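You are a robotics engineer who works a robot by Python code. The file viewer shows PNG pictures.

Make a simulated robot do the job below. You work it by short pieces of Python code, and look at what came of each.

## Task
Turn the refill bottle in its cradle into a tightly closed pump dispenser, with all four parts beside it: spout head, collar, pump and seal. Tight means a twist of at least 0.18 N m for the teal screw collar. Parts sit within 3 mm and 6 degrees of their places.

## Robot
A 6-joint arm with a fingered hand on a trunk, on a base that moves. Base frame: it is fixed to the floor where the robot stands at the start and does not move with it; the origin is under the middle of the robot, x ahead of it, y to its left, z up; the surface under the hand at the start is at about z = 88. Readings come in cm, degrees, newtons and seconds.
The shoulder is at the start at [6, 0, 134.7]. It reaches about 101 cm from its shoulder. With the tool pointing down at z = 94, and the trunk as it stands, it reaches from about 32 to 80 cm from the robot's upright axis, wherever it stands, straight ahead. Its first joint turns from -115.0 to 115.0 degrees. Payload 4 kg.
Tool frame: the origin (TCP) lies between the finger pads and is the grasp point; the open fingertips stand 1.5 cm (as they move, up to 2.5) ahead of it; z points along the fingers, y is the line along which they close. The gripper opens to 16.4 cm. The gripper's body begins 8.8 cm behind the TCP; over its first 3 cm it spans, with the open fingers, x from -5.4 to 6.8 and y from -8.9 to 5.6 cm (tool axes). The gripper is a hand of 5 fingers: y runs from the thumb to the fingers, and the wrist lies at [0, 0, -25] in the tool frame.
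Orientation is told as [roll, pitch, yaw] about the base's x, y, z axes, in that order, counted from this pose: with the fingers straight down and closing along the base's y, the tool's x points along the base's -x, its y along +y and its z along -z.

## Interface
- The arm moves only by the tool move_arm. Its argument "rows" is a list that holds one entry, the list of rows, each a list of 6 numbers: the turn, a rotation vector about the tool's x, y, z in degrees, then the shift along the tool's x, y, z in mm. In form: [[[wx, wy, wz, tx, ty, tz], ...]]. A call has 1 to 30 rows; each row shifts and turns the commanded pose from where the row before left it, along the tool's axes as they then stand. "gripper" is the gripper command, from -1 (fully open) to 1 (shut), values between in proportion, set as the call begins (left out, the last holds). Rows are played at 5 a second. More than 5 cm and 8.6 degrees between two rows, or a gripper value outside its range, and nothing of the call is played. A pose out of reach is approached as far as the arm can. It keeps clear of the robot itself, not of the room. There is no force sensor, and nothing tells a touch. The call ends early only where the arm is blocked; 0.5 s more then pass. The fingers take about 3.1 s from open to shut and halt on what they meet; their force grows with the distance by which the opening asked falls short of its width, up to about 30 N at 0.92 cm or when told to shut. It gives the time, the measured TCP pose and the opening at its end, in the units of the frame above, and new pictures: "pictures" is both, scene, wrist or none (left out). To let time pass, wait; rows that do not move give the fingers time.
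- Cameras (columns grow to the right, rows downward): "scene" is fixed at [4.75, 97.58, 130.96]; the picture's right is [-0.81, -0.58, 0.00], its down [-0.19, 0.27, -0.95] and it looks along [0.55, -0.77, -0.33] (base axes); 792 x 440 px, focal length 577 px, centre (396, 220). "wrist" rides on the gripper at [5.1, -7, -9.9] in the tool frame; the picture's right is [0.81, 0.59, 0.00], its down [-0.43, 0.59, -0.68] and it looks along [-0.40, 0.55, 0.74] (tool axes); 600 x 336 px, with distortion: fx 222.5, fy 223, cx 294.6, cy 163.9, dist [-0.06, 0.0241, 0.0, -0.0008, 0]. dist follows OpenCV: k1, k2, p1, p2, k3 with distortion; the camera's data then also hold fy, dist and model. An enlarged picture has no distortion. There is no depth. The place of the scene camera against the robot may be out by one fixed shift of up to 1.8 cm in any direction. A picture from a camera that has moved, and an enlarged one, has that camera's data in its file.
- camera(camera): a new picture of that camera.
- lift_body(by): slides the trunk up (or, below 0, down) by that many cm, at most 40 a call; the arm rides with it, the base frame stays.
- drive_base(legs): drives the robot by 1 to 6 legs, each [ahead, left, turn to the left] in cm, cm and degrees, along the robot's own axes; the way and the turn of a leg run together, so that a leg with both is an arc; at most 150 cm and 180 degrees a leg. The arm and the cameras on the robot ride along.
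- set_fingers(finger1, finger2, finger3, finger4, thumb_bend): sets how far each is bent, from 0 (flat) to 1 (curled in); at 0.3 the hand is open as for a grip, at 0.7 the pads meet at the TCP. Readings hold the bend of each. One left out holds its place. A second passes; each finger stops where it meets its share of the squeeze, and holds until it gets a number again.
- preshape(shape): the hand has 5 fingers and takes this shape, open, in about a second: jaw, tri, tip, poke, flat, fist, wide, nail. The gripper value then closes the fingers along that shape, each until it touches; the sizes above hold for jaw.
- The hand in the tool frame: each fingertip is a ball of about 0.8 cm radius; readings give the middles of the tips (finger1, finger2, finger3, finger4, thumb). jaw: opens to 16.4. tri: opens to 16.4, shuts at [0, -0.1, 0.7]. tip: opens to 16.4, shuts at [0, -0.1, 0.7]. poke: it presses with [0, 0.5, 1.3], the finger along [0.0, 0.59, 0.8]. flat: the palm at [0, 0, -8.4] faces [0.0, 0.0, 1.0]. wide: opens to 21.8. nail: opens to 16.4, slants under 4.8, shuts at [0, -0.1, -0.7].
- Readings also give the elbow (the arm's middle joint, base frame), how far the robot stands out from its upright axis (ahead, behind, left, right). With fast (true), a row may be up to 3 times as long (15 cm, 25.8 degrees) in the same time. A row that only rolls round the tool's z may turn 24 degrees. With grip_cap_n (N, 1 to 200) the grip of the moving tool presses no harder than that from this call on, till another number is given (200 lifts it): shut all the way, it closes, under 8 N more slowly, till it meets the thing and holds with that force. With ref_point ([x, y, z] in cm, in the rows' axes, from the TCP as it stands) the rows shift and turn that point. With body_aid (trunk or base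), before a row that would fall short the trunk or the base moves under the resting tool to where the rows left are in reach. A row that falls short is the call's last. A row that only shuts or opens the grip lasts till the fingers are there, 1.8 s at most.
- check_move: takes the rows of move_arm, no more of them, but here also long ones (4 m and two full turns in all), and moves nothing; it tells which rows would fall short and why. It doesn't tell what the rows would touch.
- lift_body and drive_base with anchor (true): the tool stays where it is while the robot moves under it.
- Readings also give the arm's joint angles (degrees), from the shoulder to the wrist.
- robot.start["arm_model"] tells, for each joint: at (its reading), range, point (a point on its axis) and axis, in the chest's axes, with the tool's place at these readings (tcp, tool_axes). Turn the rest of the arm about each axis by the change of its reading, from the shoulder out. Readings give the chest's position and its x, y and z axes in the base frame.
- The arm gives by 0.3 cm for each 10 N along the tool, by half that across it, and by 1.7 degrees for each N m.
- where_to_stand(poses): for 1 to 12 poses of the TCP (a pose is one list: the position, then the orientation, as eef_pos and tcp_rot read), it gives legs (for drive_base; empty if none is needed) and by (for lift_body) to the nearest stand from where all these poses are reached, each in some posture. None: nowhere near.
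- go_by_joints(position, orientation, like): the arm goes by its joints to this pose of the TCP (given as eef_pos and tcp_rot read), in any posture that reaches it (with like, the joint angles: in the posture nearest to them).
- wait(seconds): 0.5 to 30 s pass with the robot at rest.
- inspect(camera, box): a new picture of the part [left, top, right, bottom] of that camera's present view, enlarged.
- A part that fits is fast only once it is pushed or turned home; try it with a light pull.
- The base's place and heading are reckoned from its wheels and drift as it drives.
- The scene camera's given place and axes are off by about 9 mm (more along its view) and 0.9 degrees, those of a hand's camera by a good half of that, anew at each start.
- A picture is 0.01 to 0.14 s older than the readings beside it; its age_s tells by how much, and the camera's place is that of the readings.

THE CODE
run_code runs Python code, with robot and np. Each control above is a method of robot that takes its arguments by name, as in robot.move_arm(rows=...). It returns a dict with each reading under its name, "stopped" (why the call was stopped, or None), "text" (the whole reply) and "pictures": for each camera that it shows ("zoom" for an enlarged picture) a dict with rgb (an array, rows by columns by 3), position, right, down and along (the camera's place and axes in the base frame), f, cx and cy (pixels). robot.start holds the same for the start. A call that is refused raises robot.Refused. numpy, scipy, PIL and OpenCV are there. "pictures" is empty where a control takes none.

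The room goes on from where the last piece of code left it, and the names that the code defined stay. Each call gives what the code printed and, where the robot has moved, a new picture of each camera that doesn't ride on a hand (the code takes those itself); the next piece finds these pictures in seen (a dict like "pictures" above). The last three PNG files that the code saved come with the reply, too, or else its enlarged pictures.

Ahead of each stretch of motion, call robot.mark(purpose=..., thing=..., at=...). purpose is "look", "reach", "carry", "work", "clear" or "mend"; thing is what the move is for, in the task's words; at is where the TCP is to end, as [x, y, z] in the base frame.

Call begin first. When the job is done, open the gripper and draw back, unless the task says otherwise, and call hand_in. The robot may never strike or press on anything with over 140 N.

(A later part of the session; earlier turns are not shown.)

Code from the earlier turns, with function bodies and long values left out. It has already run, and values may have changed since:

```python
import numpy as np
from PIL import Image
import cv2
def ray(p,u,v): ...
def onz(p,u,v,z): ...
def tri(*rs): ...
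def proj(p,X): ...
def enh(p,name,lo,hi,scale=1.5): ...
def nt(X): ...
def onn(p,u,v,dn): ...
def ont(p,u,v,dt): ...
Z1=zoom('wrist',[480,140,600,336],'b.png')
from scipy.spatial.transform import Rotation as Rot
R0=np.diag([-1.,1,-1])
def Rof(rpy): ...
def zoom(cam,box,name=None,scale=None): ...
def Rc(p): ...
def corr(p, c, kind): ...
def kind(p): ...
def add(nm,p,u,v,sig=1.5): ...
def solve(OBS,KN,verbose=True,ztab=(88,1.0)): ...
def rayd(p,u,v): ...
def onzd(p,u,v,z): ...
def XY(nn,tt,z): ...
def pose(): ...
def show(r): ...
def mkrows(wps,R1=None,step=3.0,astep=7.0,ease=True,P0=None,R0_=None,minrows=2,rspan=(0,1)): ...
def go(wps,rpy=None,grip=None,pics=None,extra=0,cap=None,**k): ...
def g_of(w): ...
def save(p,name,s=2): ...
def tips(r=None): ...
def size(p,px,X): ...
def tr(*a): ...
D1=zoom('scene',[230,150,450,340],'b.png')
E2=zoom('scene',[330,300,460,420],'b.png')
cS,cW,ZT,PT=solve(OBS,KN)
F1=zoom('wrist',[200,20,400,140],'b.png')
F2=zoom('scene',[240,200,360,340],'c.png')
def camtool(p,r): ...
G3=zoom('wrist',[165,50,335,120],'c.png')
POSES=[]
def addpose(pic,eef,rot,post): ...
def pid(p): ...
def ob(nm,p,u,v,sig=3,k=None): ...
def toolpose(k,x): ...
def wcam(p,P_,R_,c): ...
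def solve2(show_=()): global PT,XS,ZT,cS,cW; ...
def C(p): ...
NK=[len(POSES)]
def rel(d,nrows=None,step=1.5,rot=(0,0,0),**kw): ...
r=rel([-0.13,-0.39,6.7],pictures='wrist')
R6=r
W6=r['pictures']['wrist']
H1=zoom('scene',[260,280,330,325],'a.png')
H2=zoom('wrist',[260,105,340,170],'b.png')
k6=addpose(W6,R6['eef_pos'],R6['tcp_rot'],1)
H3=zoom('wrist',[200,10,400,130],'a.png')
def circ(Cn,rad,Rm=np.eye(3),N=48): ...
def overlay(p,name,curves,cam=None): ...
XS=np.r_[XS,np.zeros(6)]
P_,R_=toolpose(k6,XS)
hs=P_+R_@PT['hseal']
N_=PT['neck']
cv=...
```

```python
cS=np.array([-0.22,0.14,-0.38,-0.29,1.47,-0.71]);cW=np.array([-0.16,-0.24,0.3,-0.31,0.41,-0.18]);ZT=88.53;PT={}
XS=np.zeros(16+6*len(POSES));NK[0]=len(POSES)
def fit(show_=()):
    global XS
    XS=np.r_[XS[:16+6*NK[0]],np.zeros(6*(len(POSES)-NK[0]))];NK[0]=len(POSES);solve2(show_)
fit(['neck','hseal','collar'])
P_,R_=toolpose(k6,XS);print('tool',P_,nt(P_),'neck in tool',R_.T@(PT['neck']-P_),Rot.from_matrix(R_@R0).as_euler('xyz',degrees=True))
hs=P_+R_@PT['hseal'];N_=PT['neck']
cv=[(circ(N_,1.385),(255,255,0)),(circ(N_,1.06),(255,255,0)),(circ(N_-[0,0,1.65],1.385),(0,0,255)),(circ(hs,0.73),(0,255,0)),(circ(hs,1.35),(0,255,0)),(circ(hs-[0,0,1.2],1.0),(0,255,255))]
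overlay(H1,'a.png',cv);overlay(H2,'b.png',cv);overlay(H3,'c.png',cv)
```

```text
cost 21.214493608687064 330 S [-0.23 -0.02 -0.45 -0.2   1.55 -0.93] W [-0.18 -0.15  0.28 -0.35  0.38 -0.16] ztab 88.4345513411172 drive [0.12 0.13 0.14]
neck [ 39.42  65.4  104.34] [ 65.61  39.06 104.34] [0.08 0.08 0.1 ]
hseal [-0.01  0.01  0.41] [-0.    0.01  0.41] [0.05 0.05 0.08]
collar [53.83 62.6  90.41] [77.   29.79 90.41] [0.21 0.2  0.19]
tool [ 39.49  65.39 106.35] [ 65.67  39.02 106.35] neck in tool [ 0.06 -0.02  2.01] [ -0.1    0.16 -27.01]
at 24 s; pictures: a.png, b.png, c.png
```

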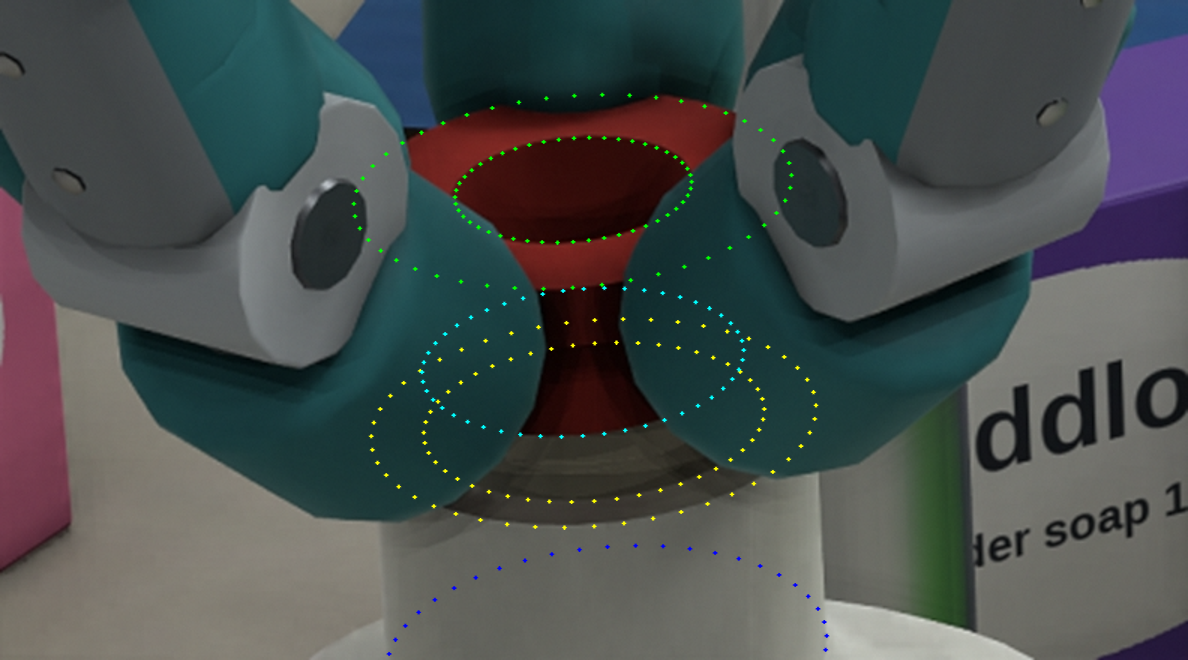

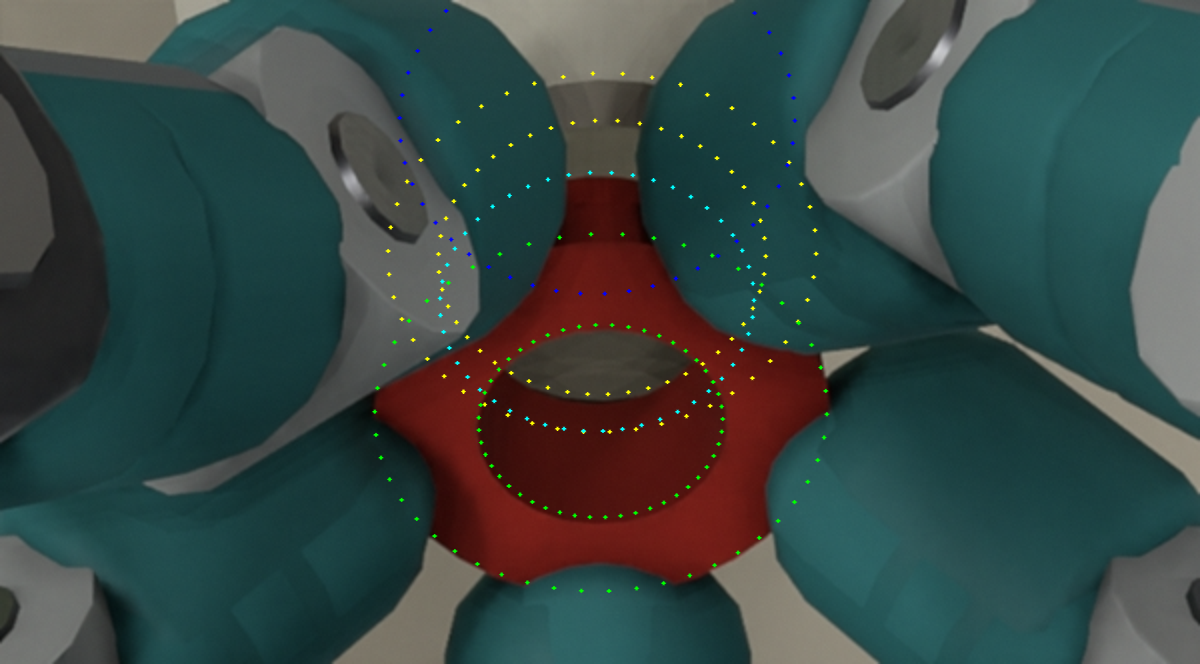

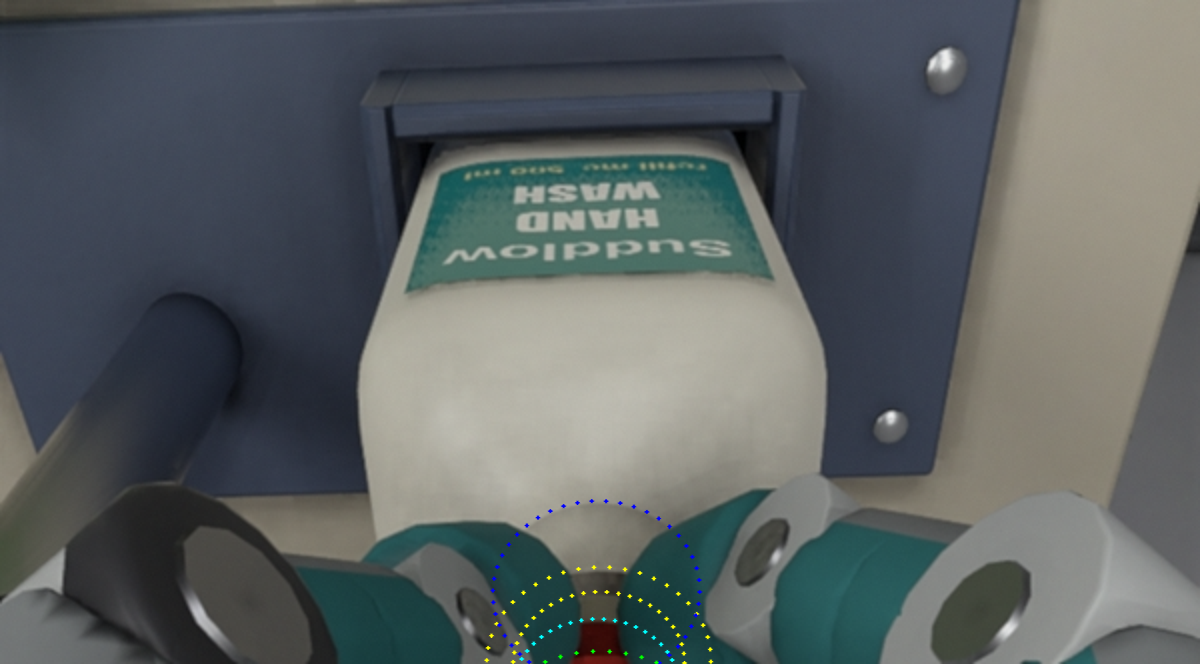

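```python
r=show(robot.move_arm(rows=[[[0,0,0,0.55,-0.3,2.0],[0,0,0,0,0,2.5],[0,0,0,0,0,2.5],[0,0,0,0,0,1.5]]],pictures='wrist'))
print(r['fingertips'])
H1=zoom('scene',[260,285,330,330],'a.png')
H2=zoom('wrist',[260,105,340,170],'b.png')
```

```text
{'stopped': None, 'time': 25.2, 'eef_pos': [39.44, 65.32, 105.45], 'tcp_rot': [-0.1, 0.1, -27.0], 'grip_width': 1.99, 'bend': [0.65, 0.64, 0.64, 0.64, 0.65], 'joint angles': [-66.7, 53.3, 0.0, 74.9, 0.3, 51.7, 3.6], 'robot x, y, heading': [7.8, 5.36, 0.1]} nt [ 65.59  38.98 105.45]
[[1.64, -0.62, 0.74], [1.11, 1.58, 0.7], [-1.24, 1.64, 0.73], [-1.79, -0.61, 0.72], [0.01, -1.8, 0.73]]
at 25 s; pictures: scene, a.png, b.png
```

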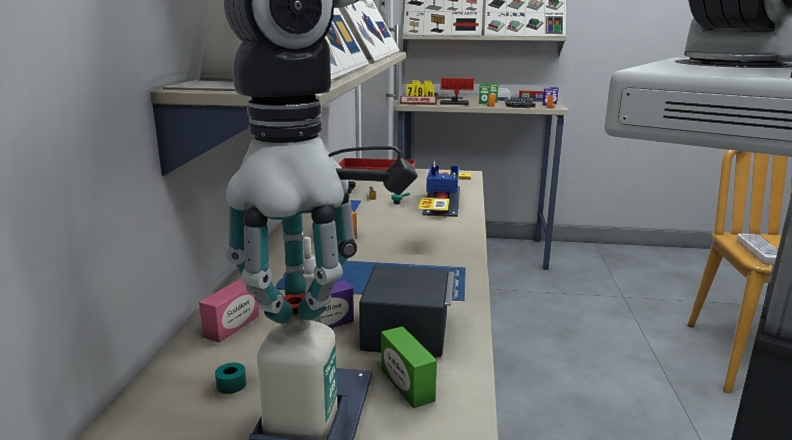

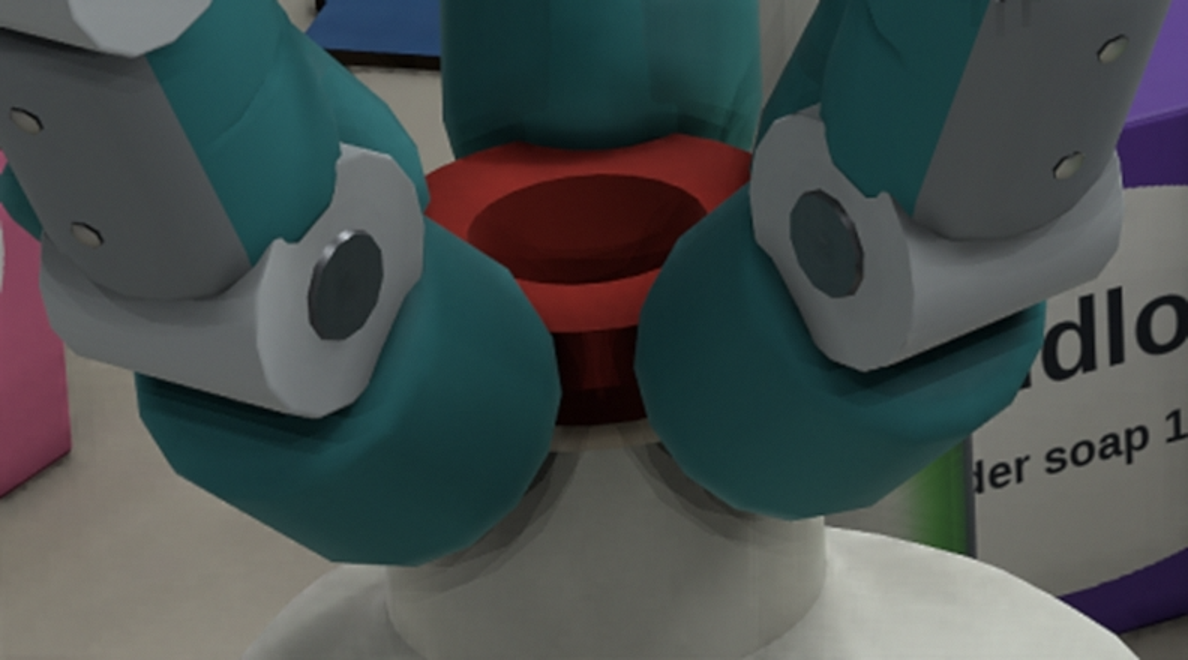

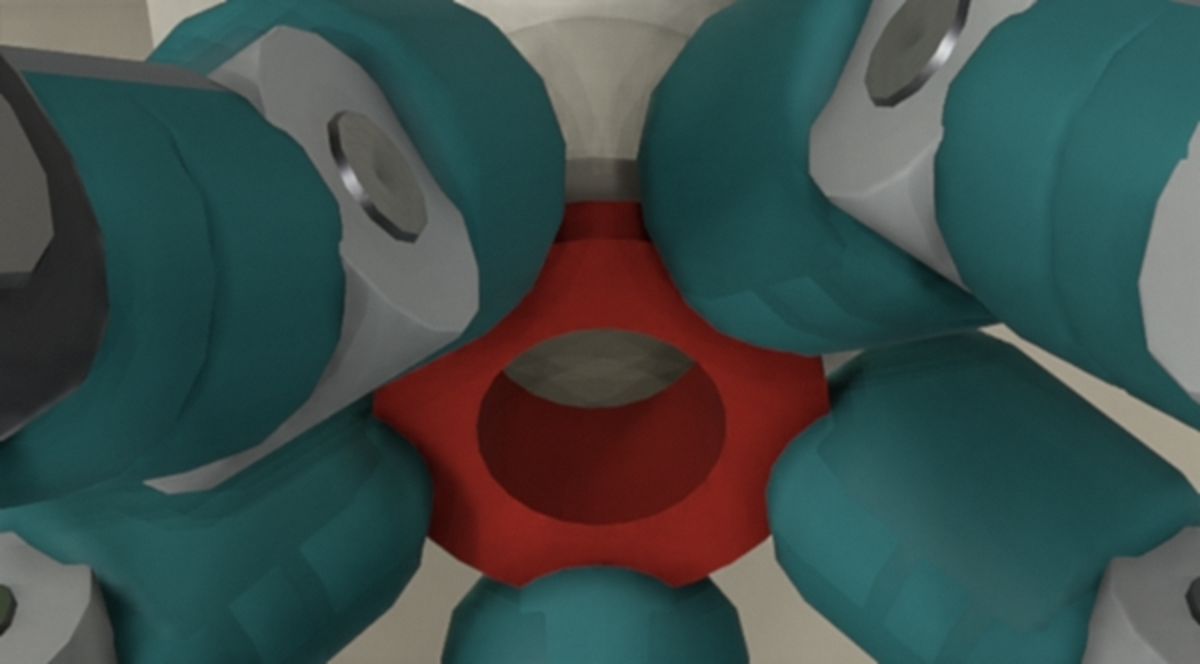

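```python
r=show(robot.move_arm(rows=[[[0,0,0,0,0,2.0],[0,0,0,0,0,2.0]]]))
H1=zoom('scene',[260,285,330,330],'a.png')
robot.mark(purpose='clear',thing='seal',at=[39.4,65.3,111])
r=show(robot.move_arm(rows=[[[0]*6]],gripper=g_of(4.2)))
H2=zoom('scene',[260,285,330,330],'b.png')
```

```text
{'stopped': None, 'time': 25.9, 'eef_pos': [39.3, 65.36, 105.14], 'tcp_rot': [-0.1, 0.1, -27.0], 'grip_width': 2.0, 'bend': [0.65, 0.64, 0.64, 0.64, 0.65], 'joint angles': [-66.7, 53.7, 0.0, 74.8, 0.3, 51.4, 3.6], 'robot x, y, heading': [7.8, 5.36, 0.1]} nt [ 65.49  39.08 105.14]
{'stopped': None, 'time': 27.4, 'eef_pos': [39.29, 65.37, 105.17], 'tcp_rot': [-0.1, 0.1, -27.0], 'grip_width': 4.23, 'bend': [0.6, 0.6, 0.6, 0.6, 0.59], 'joint angles': [-66.7, 53.6, 0.0, 74.9, 0.3, 51.4, 3.6], 'robot x, y, heading': [7.8, 5.36, 0.1]} nt [ 65.49  39.1  105.17]
at 27 s; pictures: scene, a.png, b.png
```

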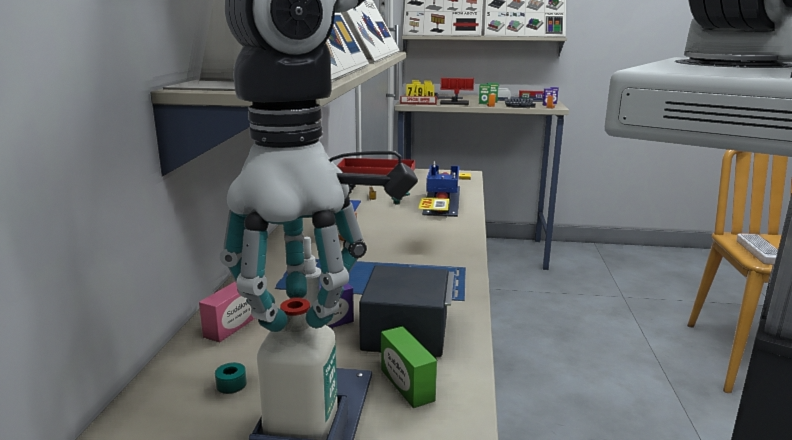

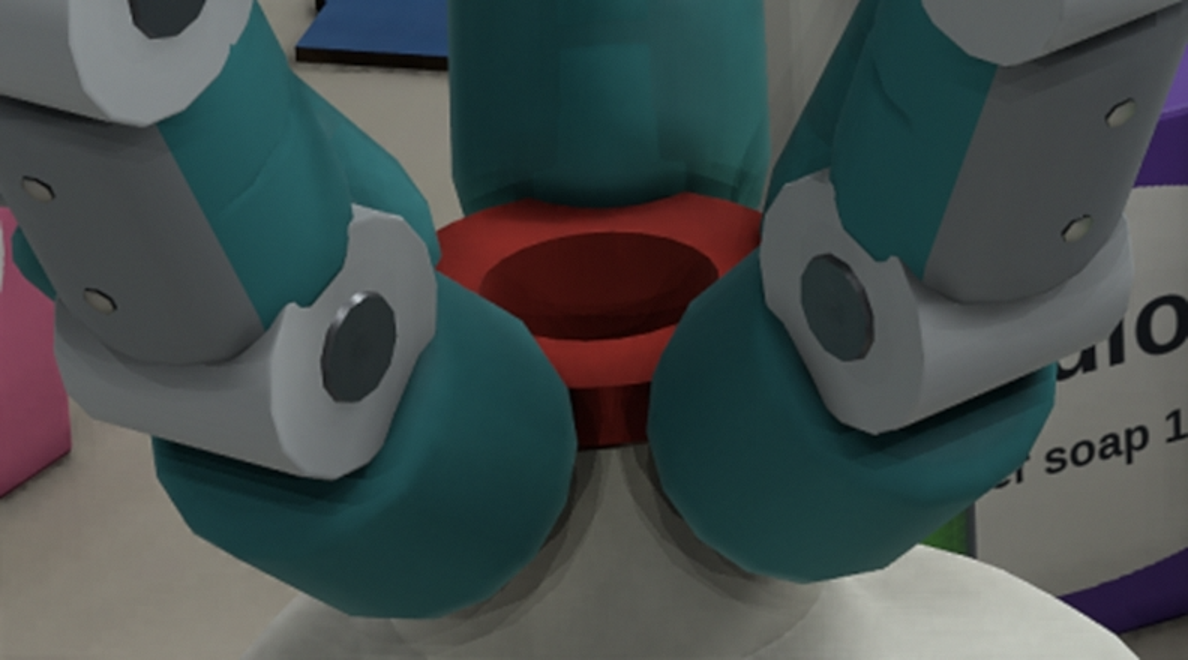

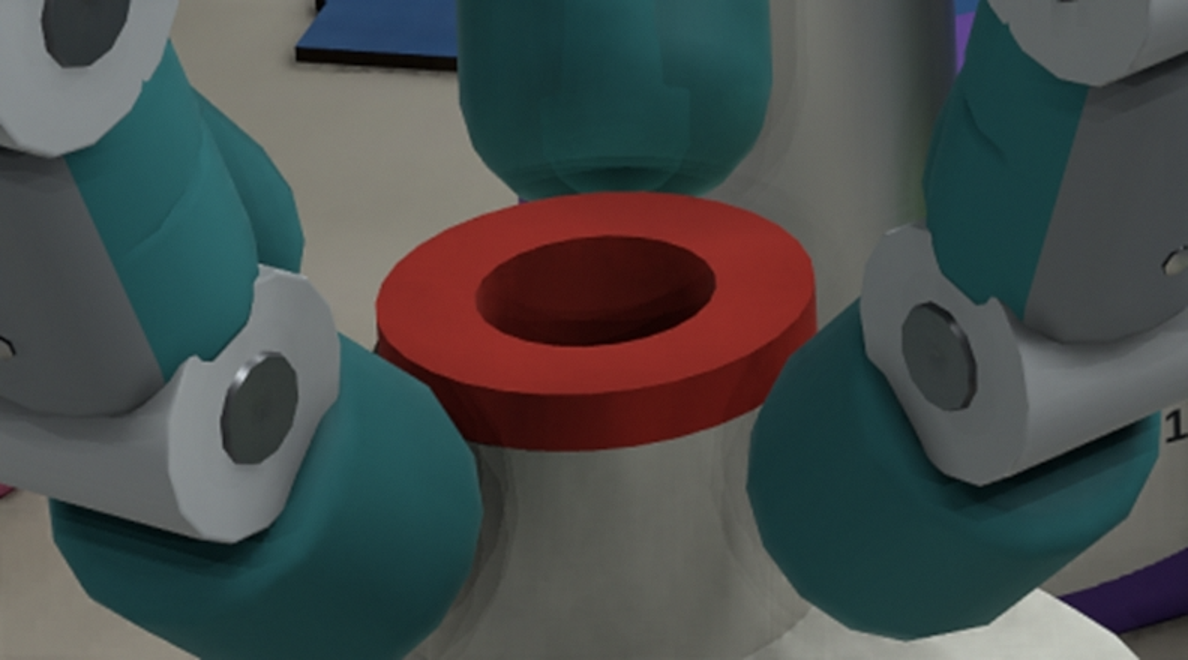

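```python
SEALTOP=PT['neck']+[0,0,0.4]
X,e=tri(rayd(F2,634,339),rayd(G3,256,428));print(X,nt(X),e)
Xs,e=tri(rayd(D1,479.5,308),rayd(G3,152,582));print(Xs,nt(Xs),e)
print(nt(onzd(G3,479,112,89.4)))
print('flange',size(F2,119,X),'body',size(F2,71,X),'stem',size(F2,35,X),'tube',size(F2,101,X))
def pumpcv(X):
    return [(circ(X,1.35),(255,0,0)),(circ(X-[0,0,0.3],1.35),(255,0,0)),(circ(X,0.8),(0,0,255)),(circ(X+[0,0,1.5],0.8),(0,0,255)),(circ(X+[0,0,1.6],0.4,N=16),(0,160,0)),(circ(X+[0,0,4.0],0.4,N=16),(0,160,0)),(circ([X[0],X[1],89.4],1.15),(255,255,0))]
overlay(G3,'a.png',pumpcv(X));overlay(F2,'b.png',pumpcv(X));overlay(Z1 if False else D1,'c.png',pumpcv(X))
PF=X
```

```text
[ 44.69  58.08 103.95] [ 66.81  30.12 103.95] [0.05785891273798518, 0.05785891273801214]
[ 44.72  58.07 107.77] [ 66.83  30.1  107.77] [0.034776532231839116, 0.034776532231842905]
[66.94 30.05 89.4 ]
flange 2.7158848489699134 body 1.6204018846795285 stem 0.7987896614617394 tube 2.3050787373610193
at 27 s; pictures: a.png, b.png, c.png
```

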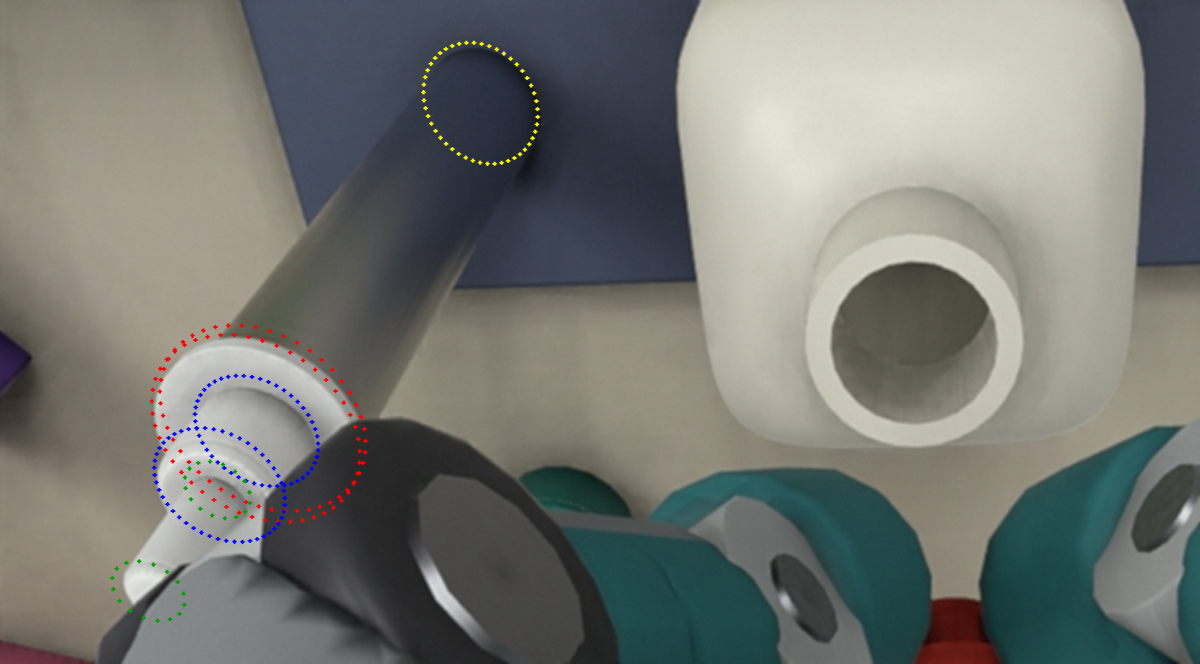

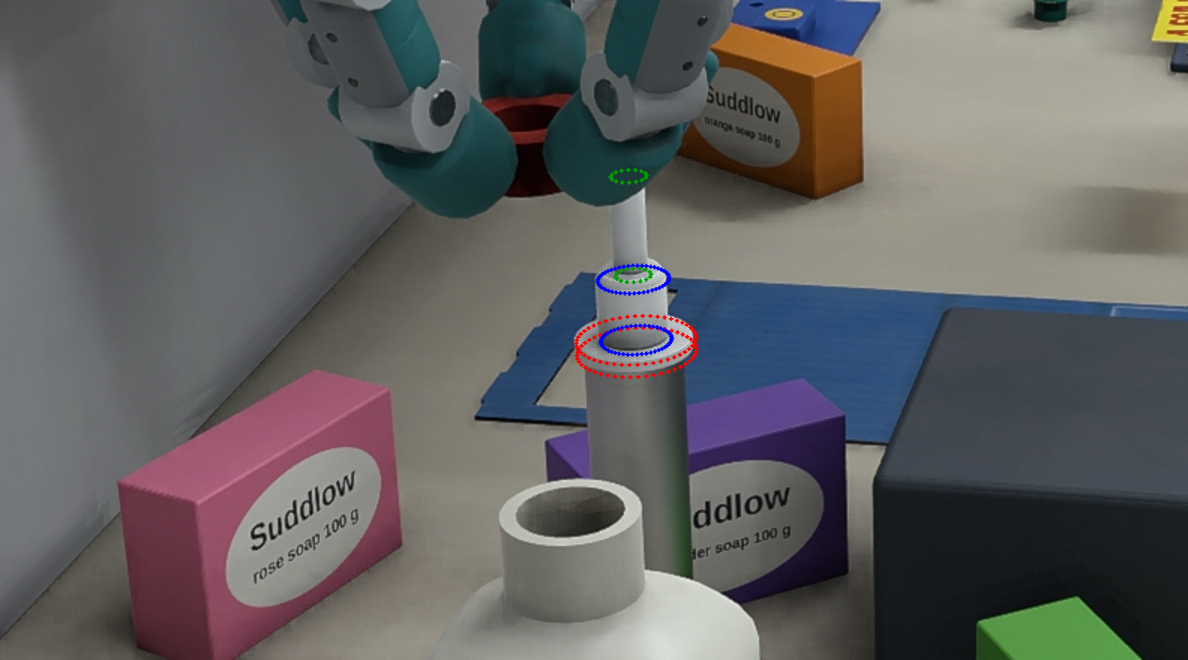

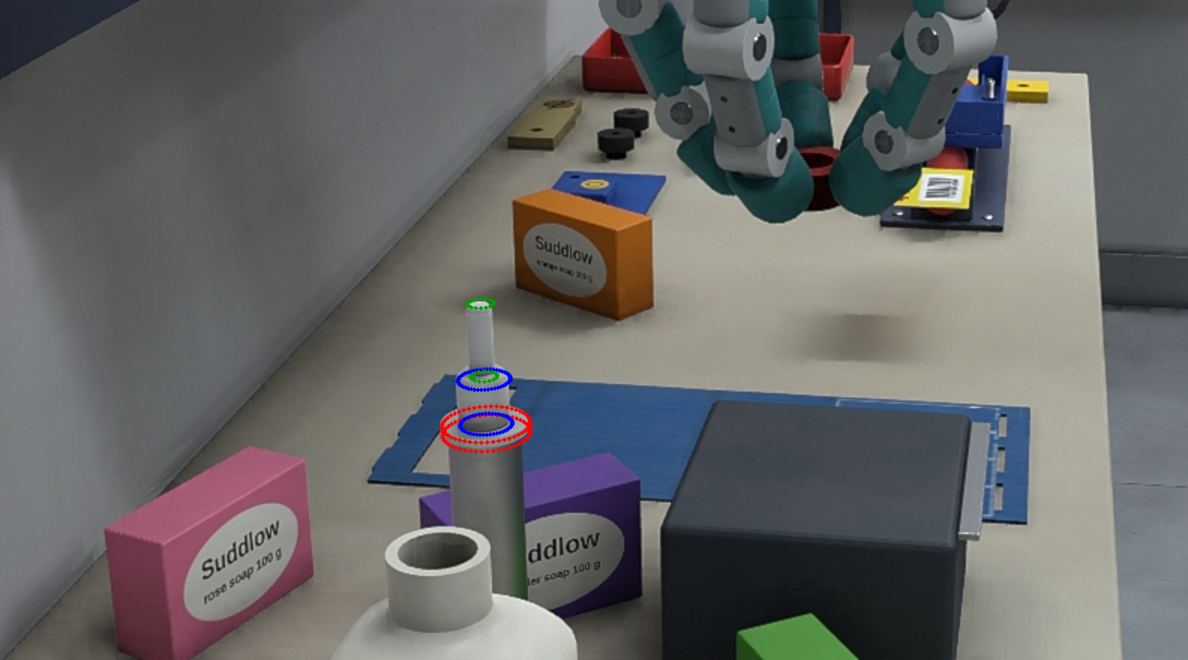

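```python
PFt=XY(66.88,30.1,103.97)
robot.mark(purpose='reach',thing='pump',at=[float(PFt[0]),float(PFt[1]),105.6])
P_,R_=pose()
r=go([P_+[0,0,2.5],XY(65.8,37.3,110.3),XY(66.3,34,111),XY(66.8,30.7,110.3),XY(66.88,30.1,108.5),XY(66.88,30.1,106.3)],rpy=[0,0,-27],grip=g_of(3.6),step=1.8,pics='wrist')
R7=r;W7=r['pictures']['wrist'];k7=addpose(W7,r['eef_pos'],r['tcp_rot'],1)
I1=zoom('scene',[265,225,350,320],'a.png')
I2=zoom('wrist',[230,90,370,220],'b.png')
save(W7,'c.png');print(r['fingertips'])
```

```text
{'stopped': None, 'time': 30.4, 'eef_pos': [44.92, 57.99, 106.32], 'tcp_rot': [0.2, 0.1, -27.1], 'grip_width': 3.57, 'bend': [0.61, 0.61, 0.61, 0.61, 0.61], 'joint angles': [-59.3, 46.8, 0.0, 85.9, 0.1, 47.0, -3.7], 'robot x, y, heading': [7.8, 5.36, 0.1]} nt [ 66.97  29.93 106.32]
[[2.5, -0.78, 0.61], [1.48, 2.12, 0.75], [-1.48, 2.1, 0.64], [-2.55, -0.77, 0.59], [0.02, -2.66, 0.74]]
at 30 s; pictures: scene, a.png, b.png, c.png
```

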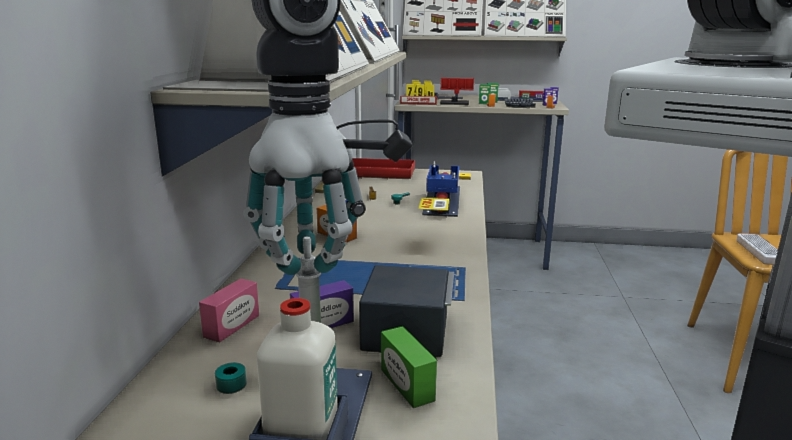

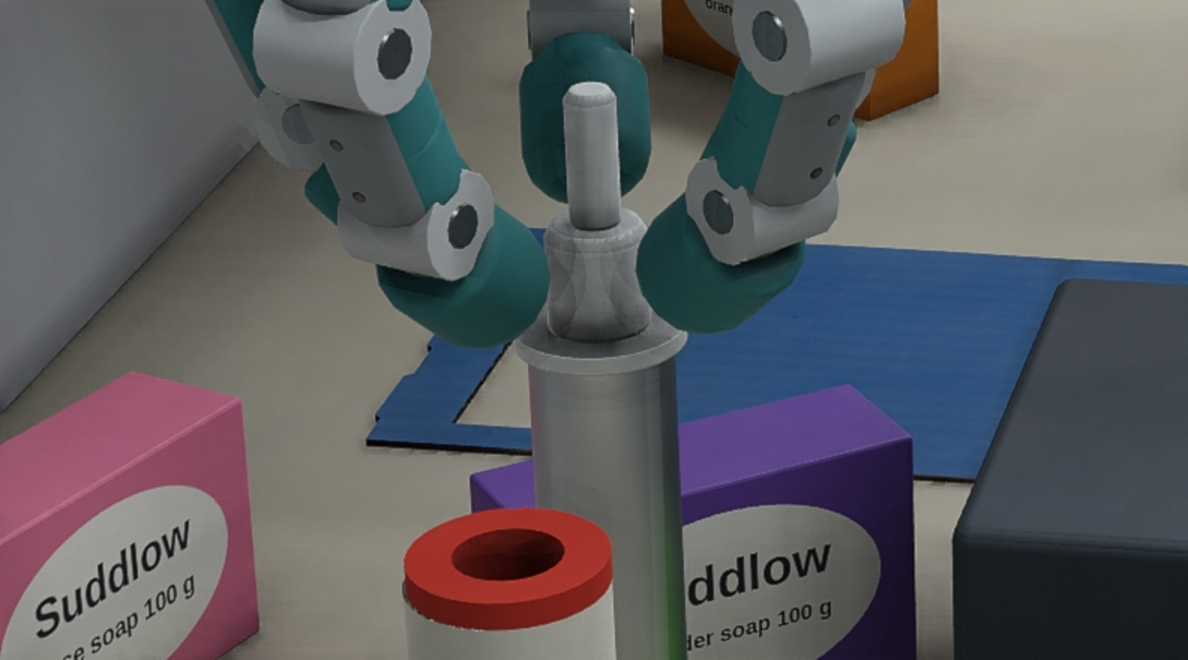

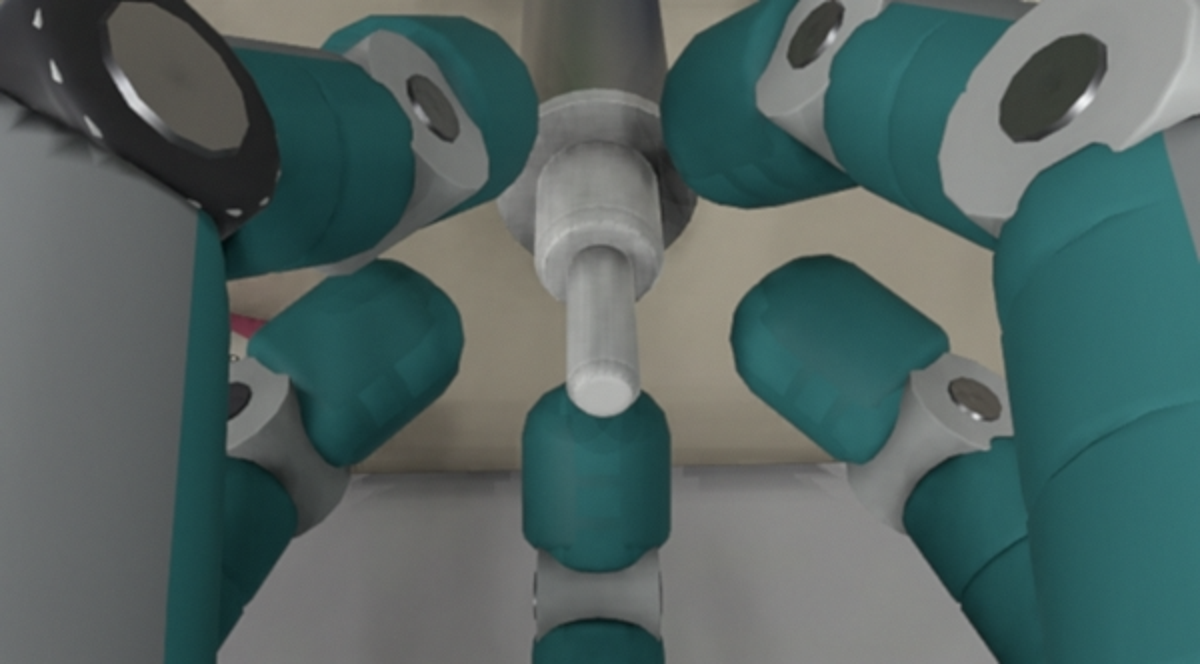

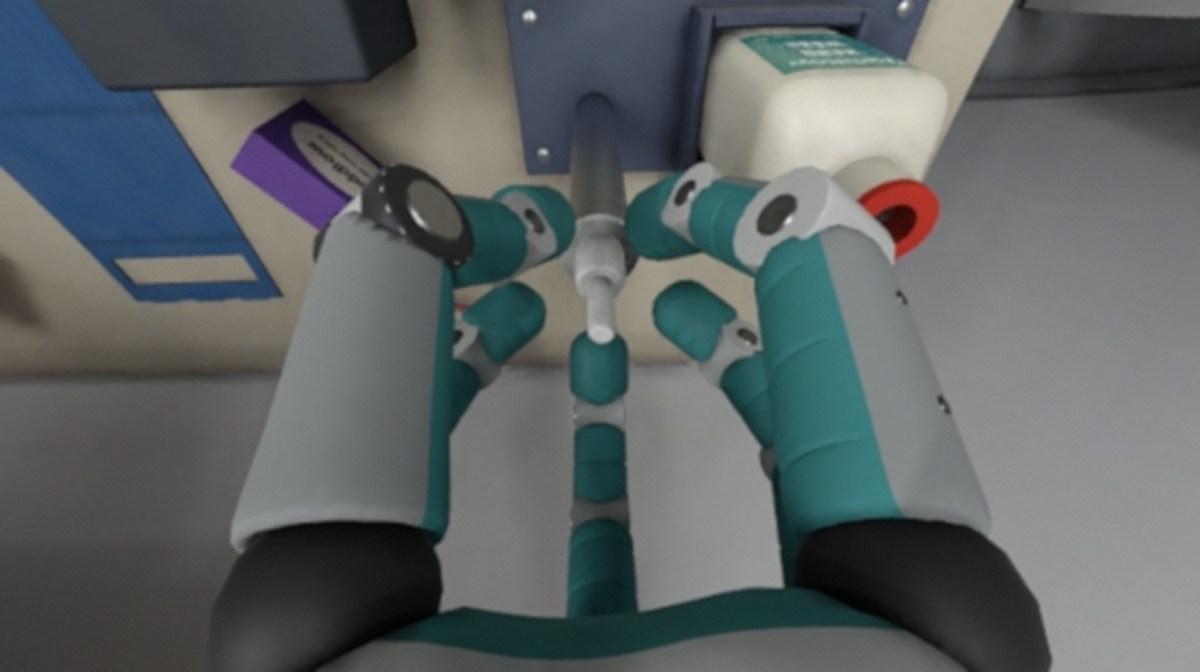

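```python
ob('pstem',I2,603.5,393,2);ob('pstem',I1,590,89,2)
ob('pfl',I2,598,183,4);ob('pfl',I1,601,328,3);ob('pfl',G3,256,441,5)
ob('sealB',I1,508,555,2);ob('sealB',W7,897,220,3)
ob('riv3',W7,530,17,2);ob('riv4',W7,904,8,2);ob('U1',W7,232,165,3);ob('U3',W7,252,133,3);ob('TOu',W7,304,100,3);ob('lab1',W7,783,74,3);ob('T3',W7,136,301,3);ob('T4',W7,283,296,3)
fit(['neck','pstem','pfl','sealB','collar'])
P_,R_=toolpose(k7,XS);print('tool',P_,nt(P_),'in tool',R_.T@(PT['pstem']-P_),R_.T@(PT['pfl']-P_),Rot.from_matrix(R_@R0).as_euler('xyz',degrees=True))
```

```text
cost 24.078823528859054 366 S [-0.24 -0.03 -0.46 -0.17  1.53 -0.97] W [-0.18 -0.16  0.31 -0.35  0.38 -0.16] ztab 88.42189755942161 drive [0.14 0.07 0.17]
neck [ 39.42  65.38 104.33] [ 65.61  39.04 104.33] [0.07 0.07 0.1 ]
pstem [ 44.8   58.03 107.88] [ 66.88  30.03 107.88] [0.08 0.08 0.09]
pfl [ 44.79  58.05 103.91] [ 66.88  30.05 103.91] [0.09 0.08 0.11]
sealB [ 39.33  65.41 104.76] [ 65.55  39.11 104.76] [0.09 0.1  0.1 ]
collar [53.84 62.59 90.39] [77.   29.78 90.39] [0.21 0.19 0.19]
tool [ 44.97  58.12 106.31] [ 67.07  30.03 106.31] in tool [ 0.11 -0.15 -1.57] [ 0.12 -0.15  2.4 ] [  0.23   0.11 -27.15]
at 30 s; pictures: none, as the robot has not moved
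```

```python
r=show(robot.move_arm(rows=[[[0,0,0,0.8,-1.0,4.5],[0,0,0,0.4,-0.5,3.5]]]))
r=show(robot.move_arm(rows=[[[0]*6]*2],gripper=1,grip_cap_n=6,pictures='wrist'))
print(r['fingertips'])
I1=zoom('scene',[275,230,340,290],'a.png')
I2=zoom('wrist',[230,90,370,220],'b.png')
```

```text
{'stopped': None, 'time': 31.3, 'eef_pos': [44.63, 58.1, 105.47], 'tcp_rot': [0.2, 0.1, -27.1], 'grip_width': 3.57, 'bend': [0.61, 0.61, 0.61, 0.61, 0.61], 'joint angles': [-59.4, 47.5, 0.0, 86.1, 0.2, 46.0, -3.6], 'robot x, y, heading': [7.8, 5.36, 0.1]} nt [ 66.76  30.17 105.47]
{'stopped': None, 'time': 33.0, 'eef_pos': [44.62, 58.08, 105.46], 'tcp_rot': [0.2, 0.0, -27.1], 'grip_width': 0.93, 'bend': [0.67, 0.67, 0.67, 0.67, 0.68], 'joint angles': [-59.4, 47.5, 0.0, 86.1, 0.1, 46.0, -3.6], 'robot x, y, heading': [7.8, 5.36, 0.1]} nt [ 66.74  30.16 105.46]
[[1.41, -0.33, 0.62], [0.91, 1.11, 0.7], [-0.82, 1.05, 0.66], [-1.3, -0.46, 0.75], [0.02, -1.45, 0.76]]
at 33 s; pictures: scene, a.png, b.png
```

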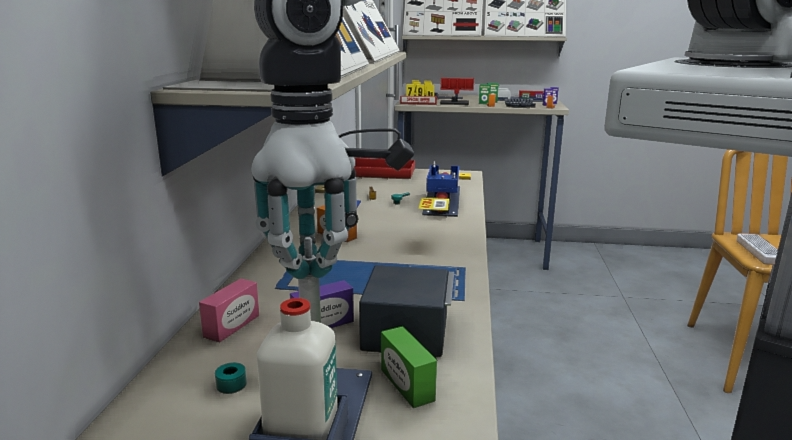

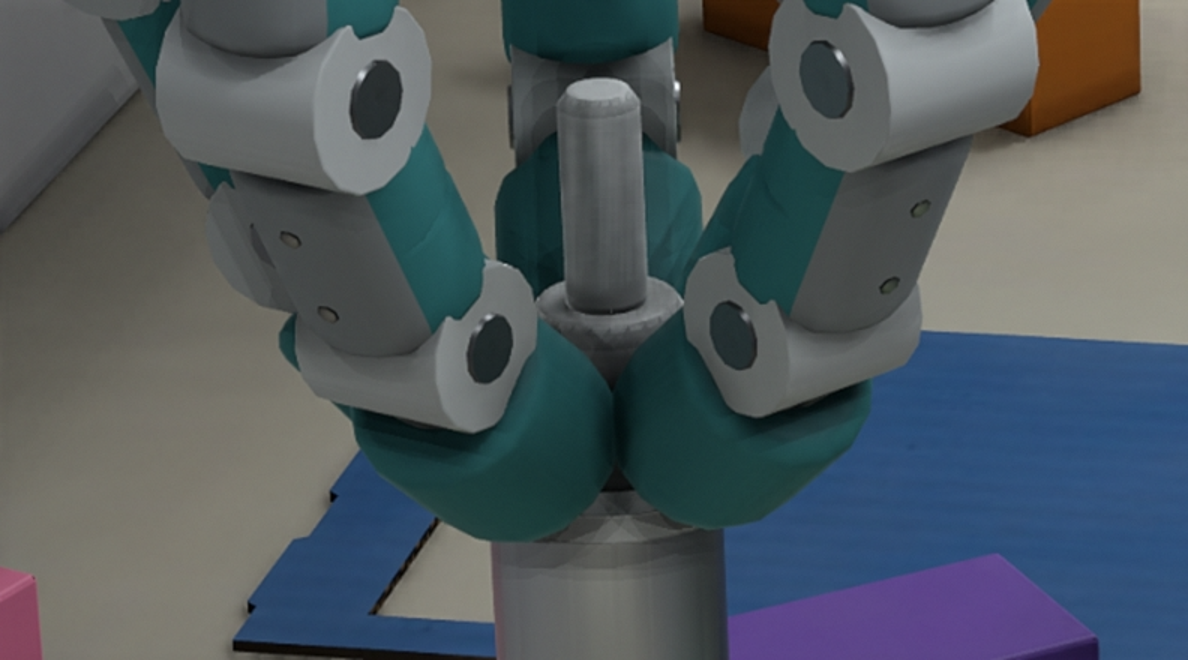

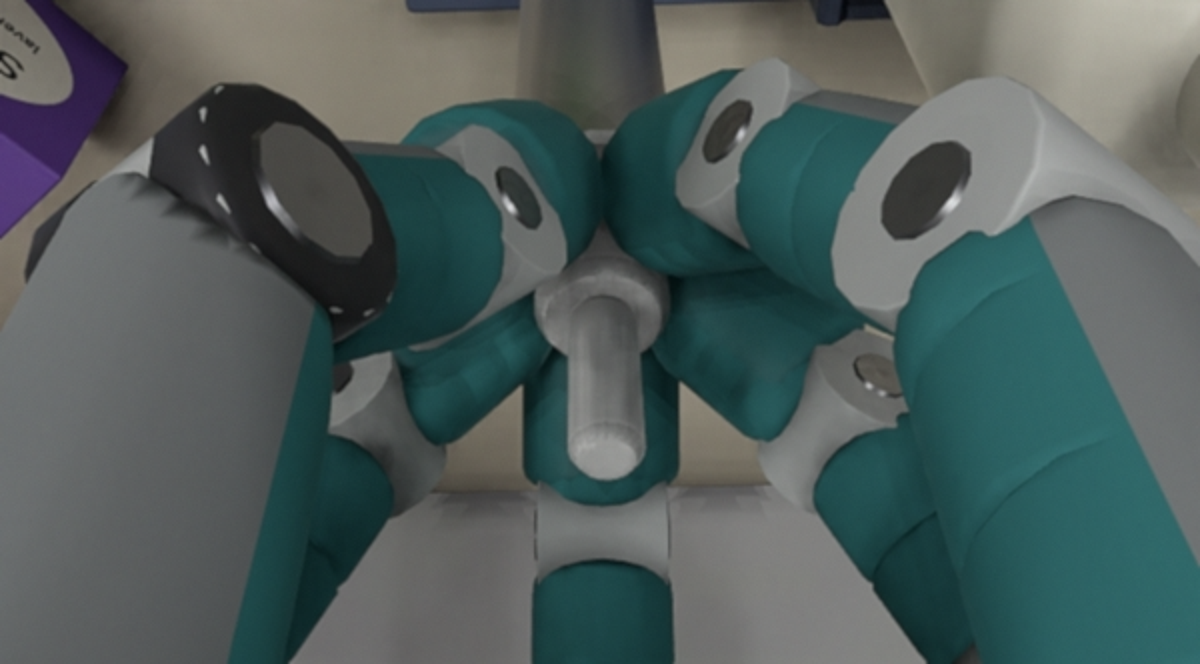

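```python
robot.mark(purpose='carry',thing='pump',at=[39.4,65.4,106.6])
P_,R_=pose()
r=go([P_+[0,0,16.0]],step=1.5,pics='wrist')
R8=r;W8=r['pictures']['wrist'];k8=addpose(W8,r['eef_pos'],r['tcp_rot'],1)
print(r['fingertips'])
J1=zoom('scene',[200,90,420,320],'a.png')
J2=zoom('wrist',[200,30,400,200],'b.png')
```

```text
{'stopped': None, 'time': 36.4, 'eef_pos': [44.63, 58.04, 121.43], 'tcp_rot': [0.2, 0.0, -27.1], 'grip_width': 0.93, 'bend': [0.67, 0.67, 0.67, 0.67, 0.68], 'joint angles': [-59.4, 33.8, 0.0, 83.8, 0.1, 62.1, -3.6], 'robot x, y, heading': [7.8, 5.36, 0.1]} nt [ 66.73  30.12 121.43]
[[1.41, -0.46, 0.52], [0.91, 1.11, 0.7], [-0.74, 1.09, 0.64], [-1.3, -0.46, 0.75], [-0.05, -1.45, 0.83]]
at 36 s; pictures: scene, a.png, b.png
```

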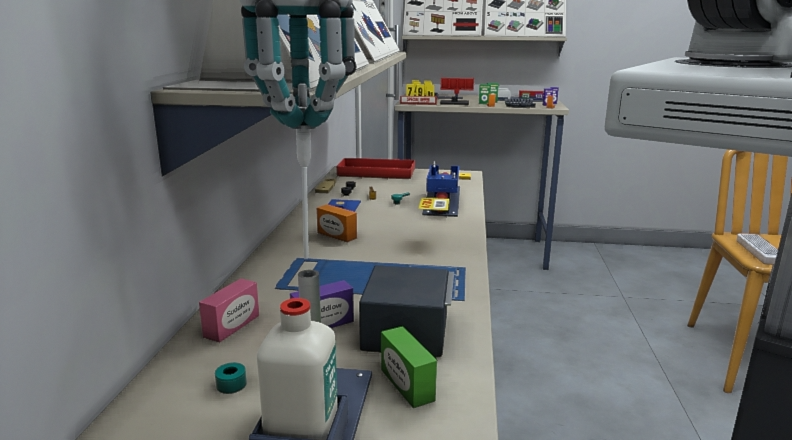

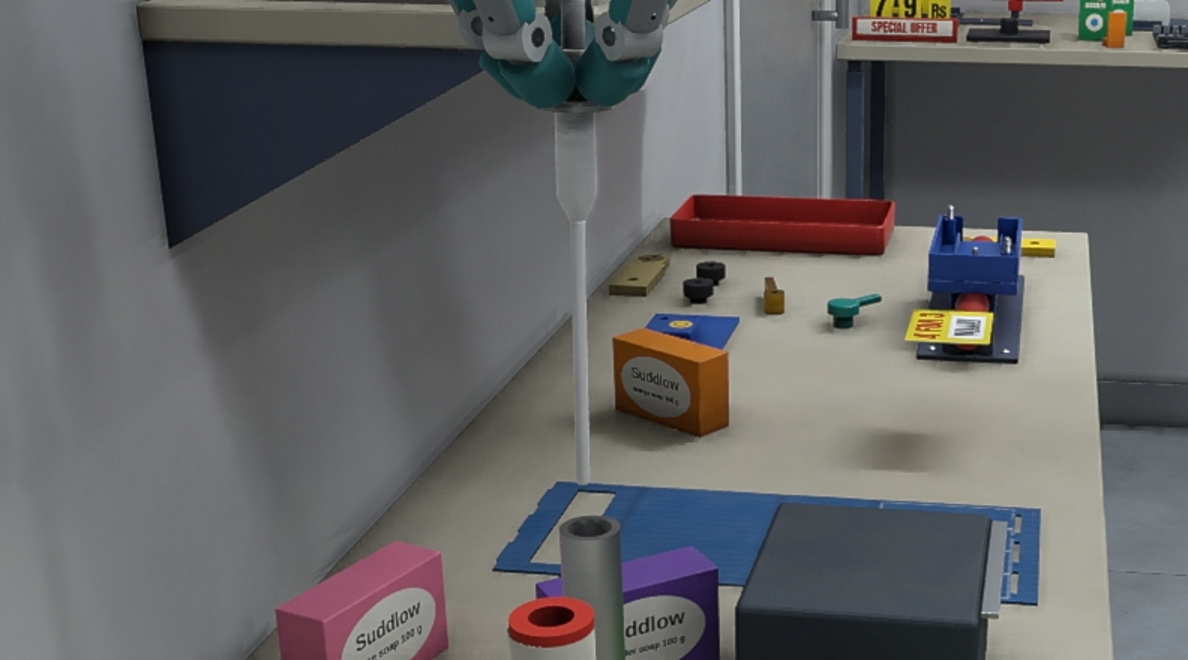

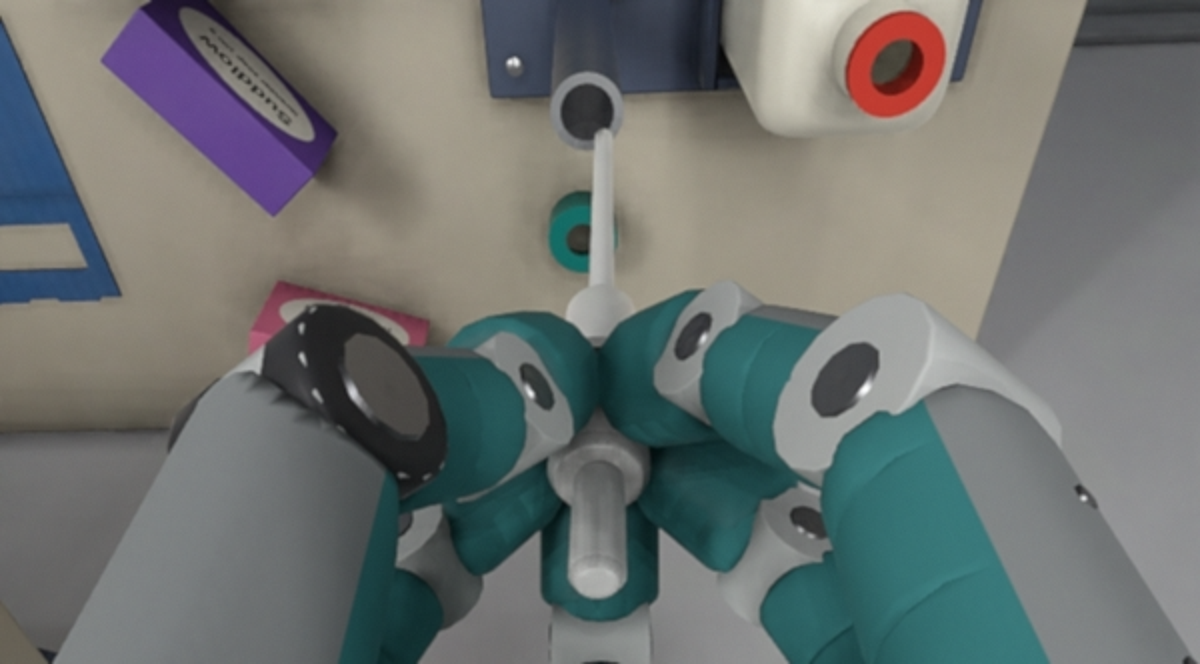

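```python
J3=zoom('scene',[270,225,340,280],'a.png')
J4=zoom('scene',[270,75,340,175],'b.png')
J5=zoom('wrist',[265,45,365,125],'c.png')
```

```text
at 36 s; pictures: a.png, b.png, c.png
```

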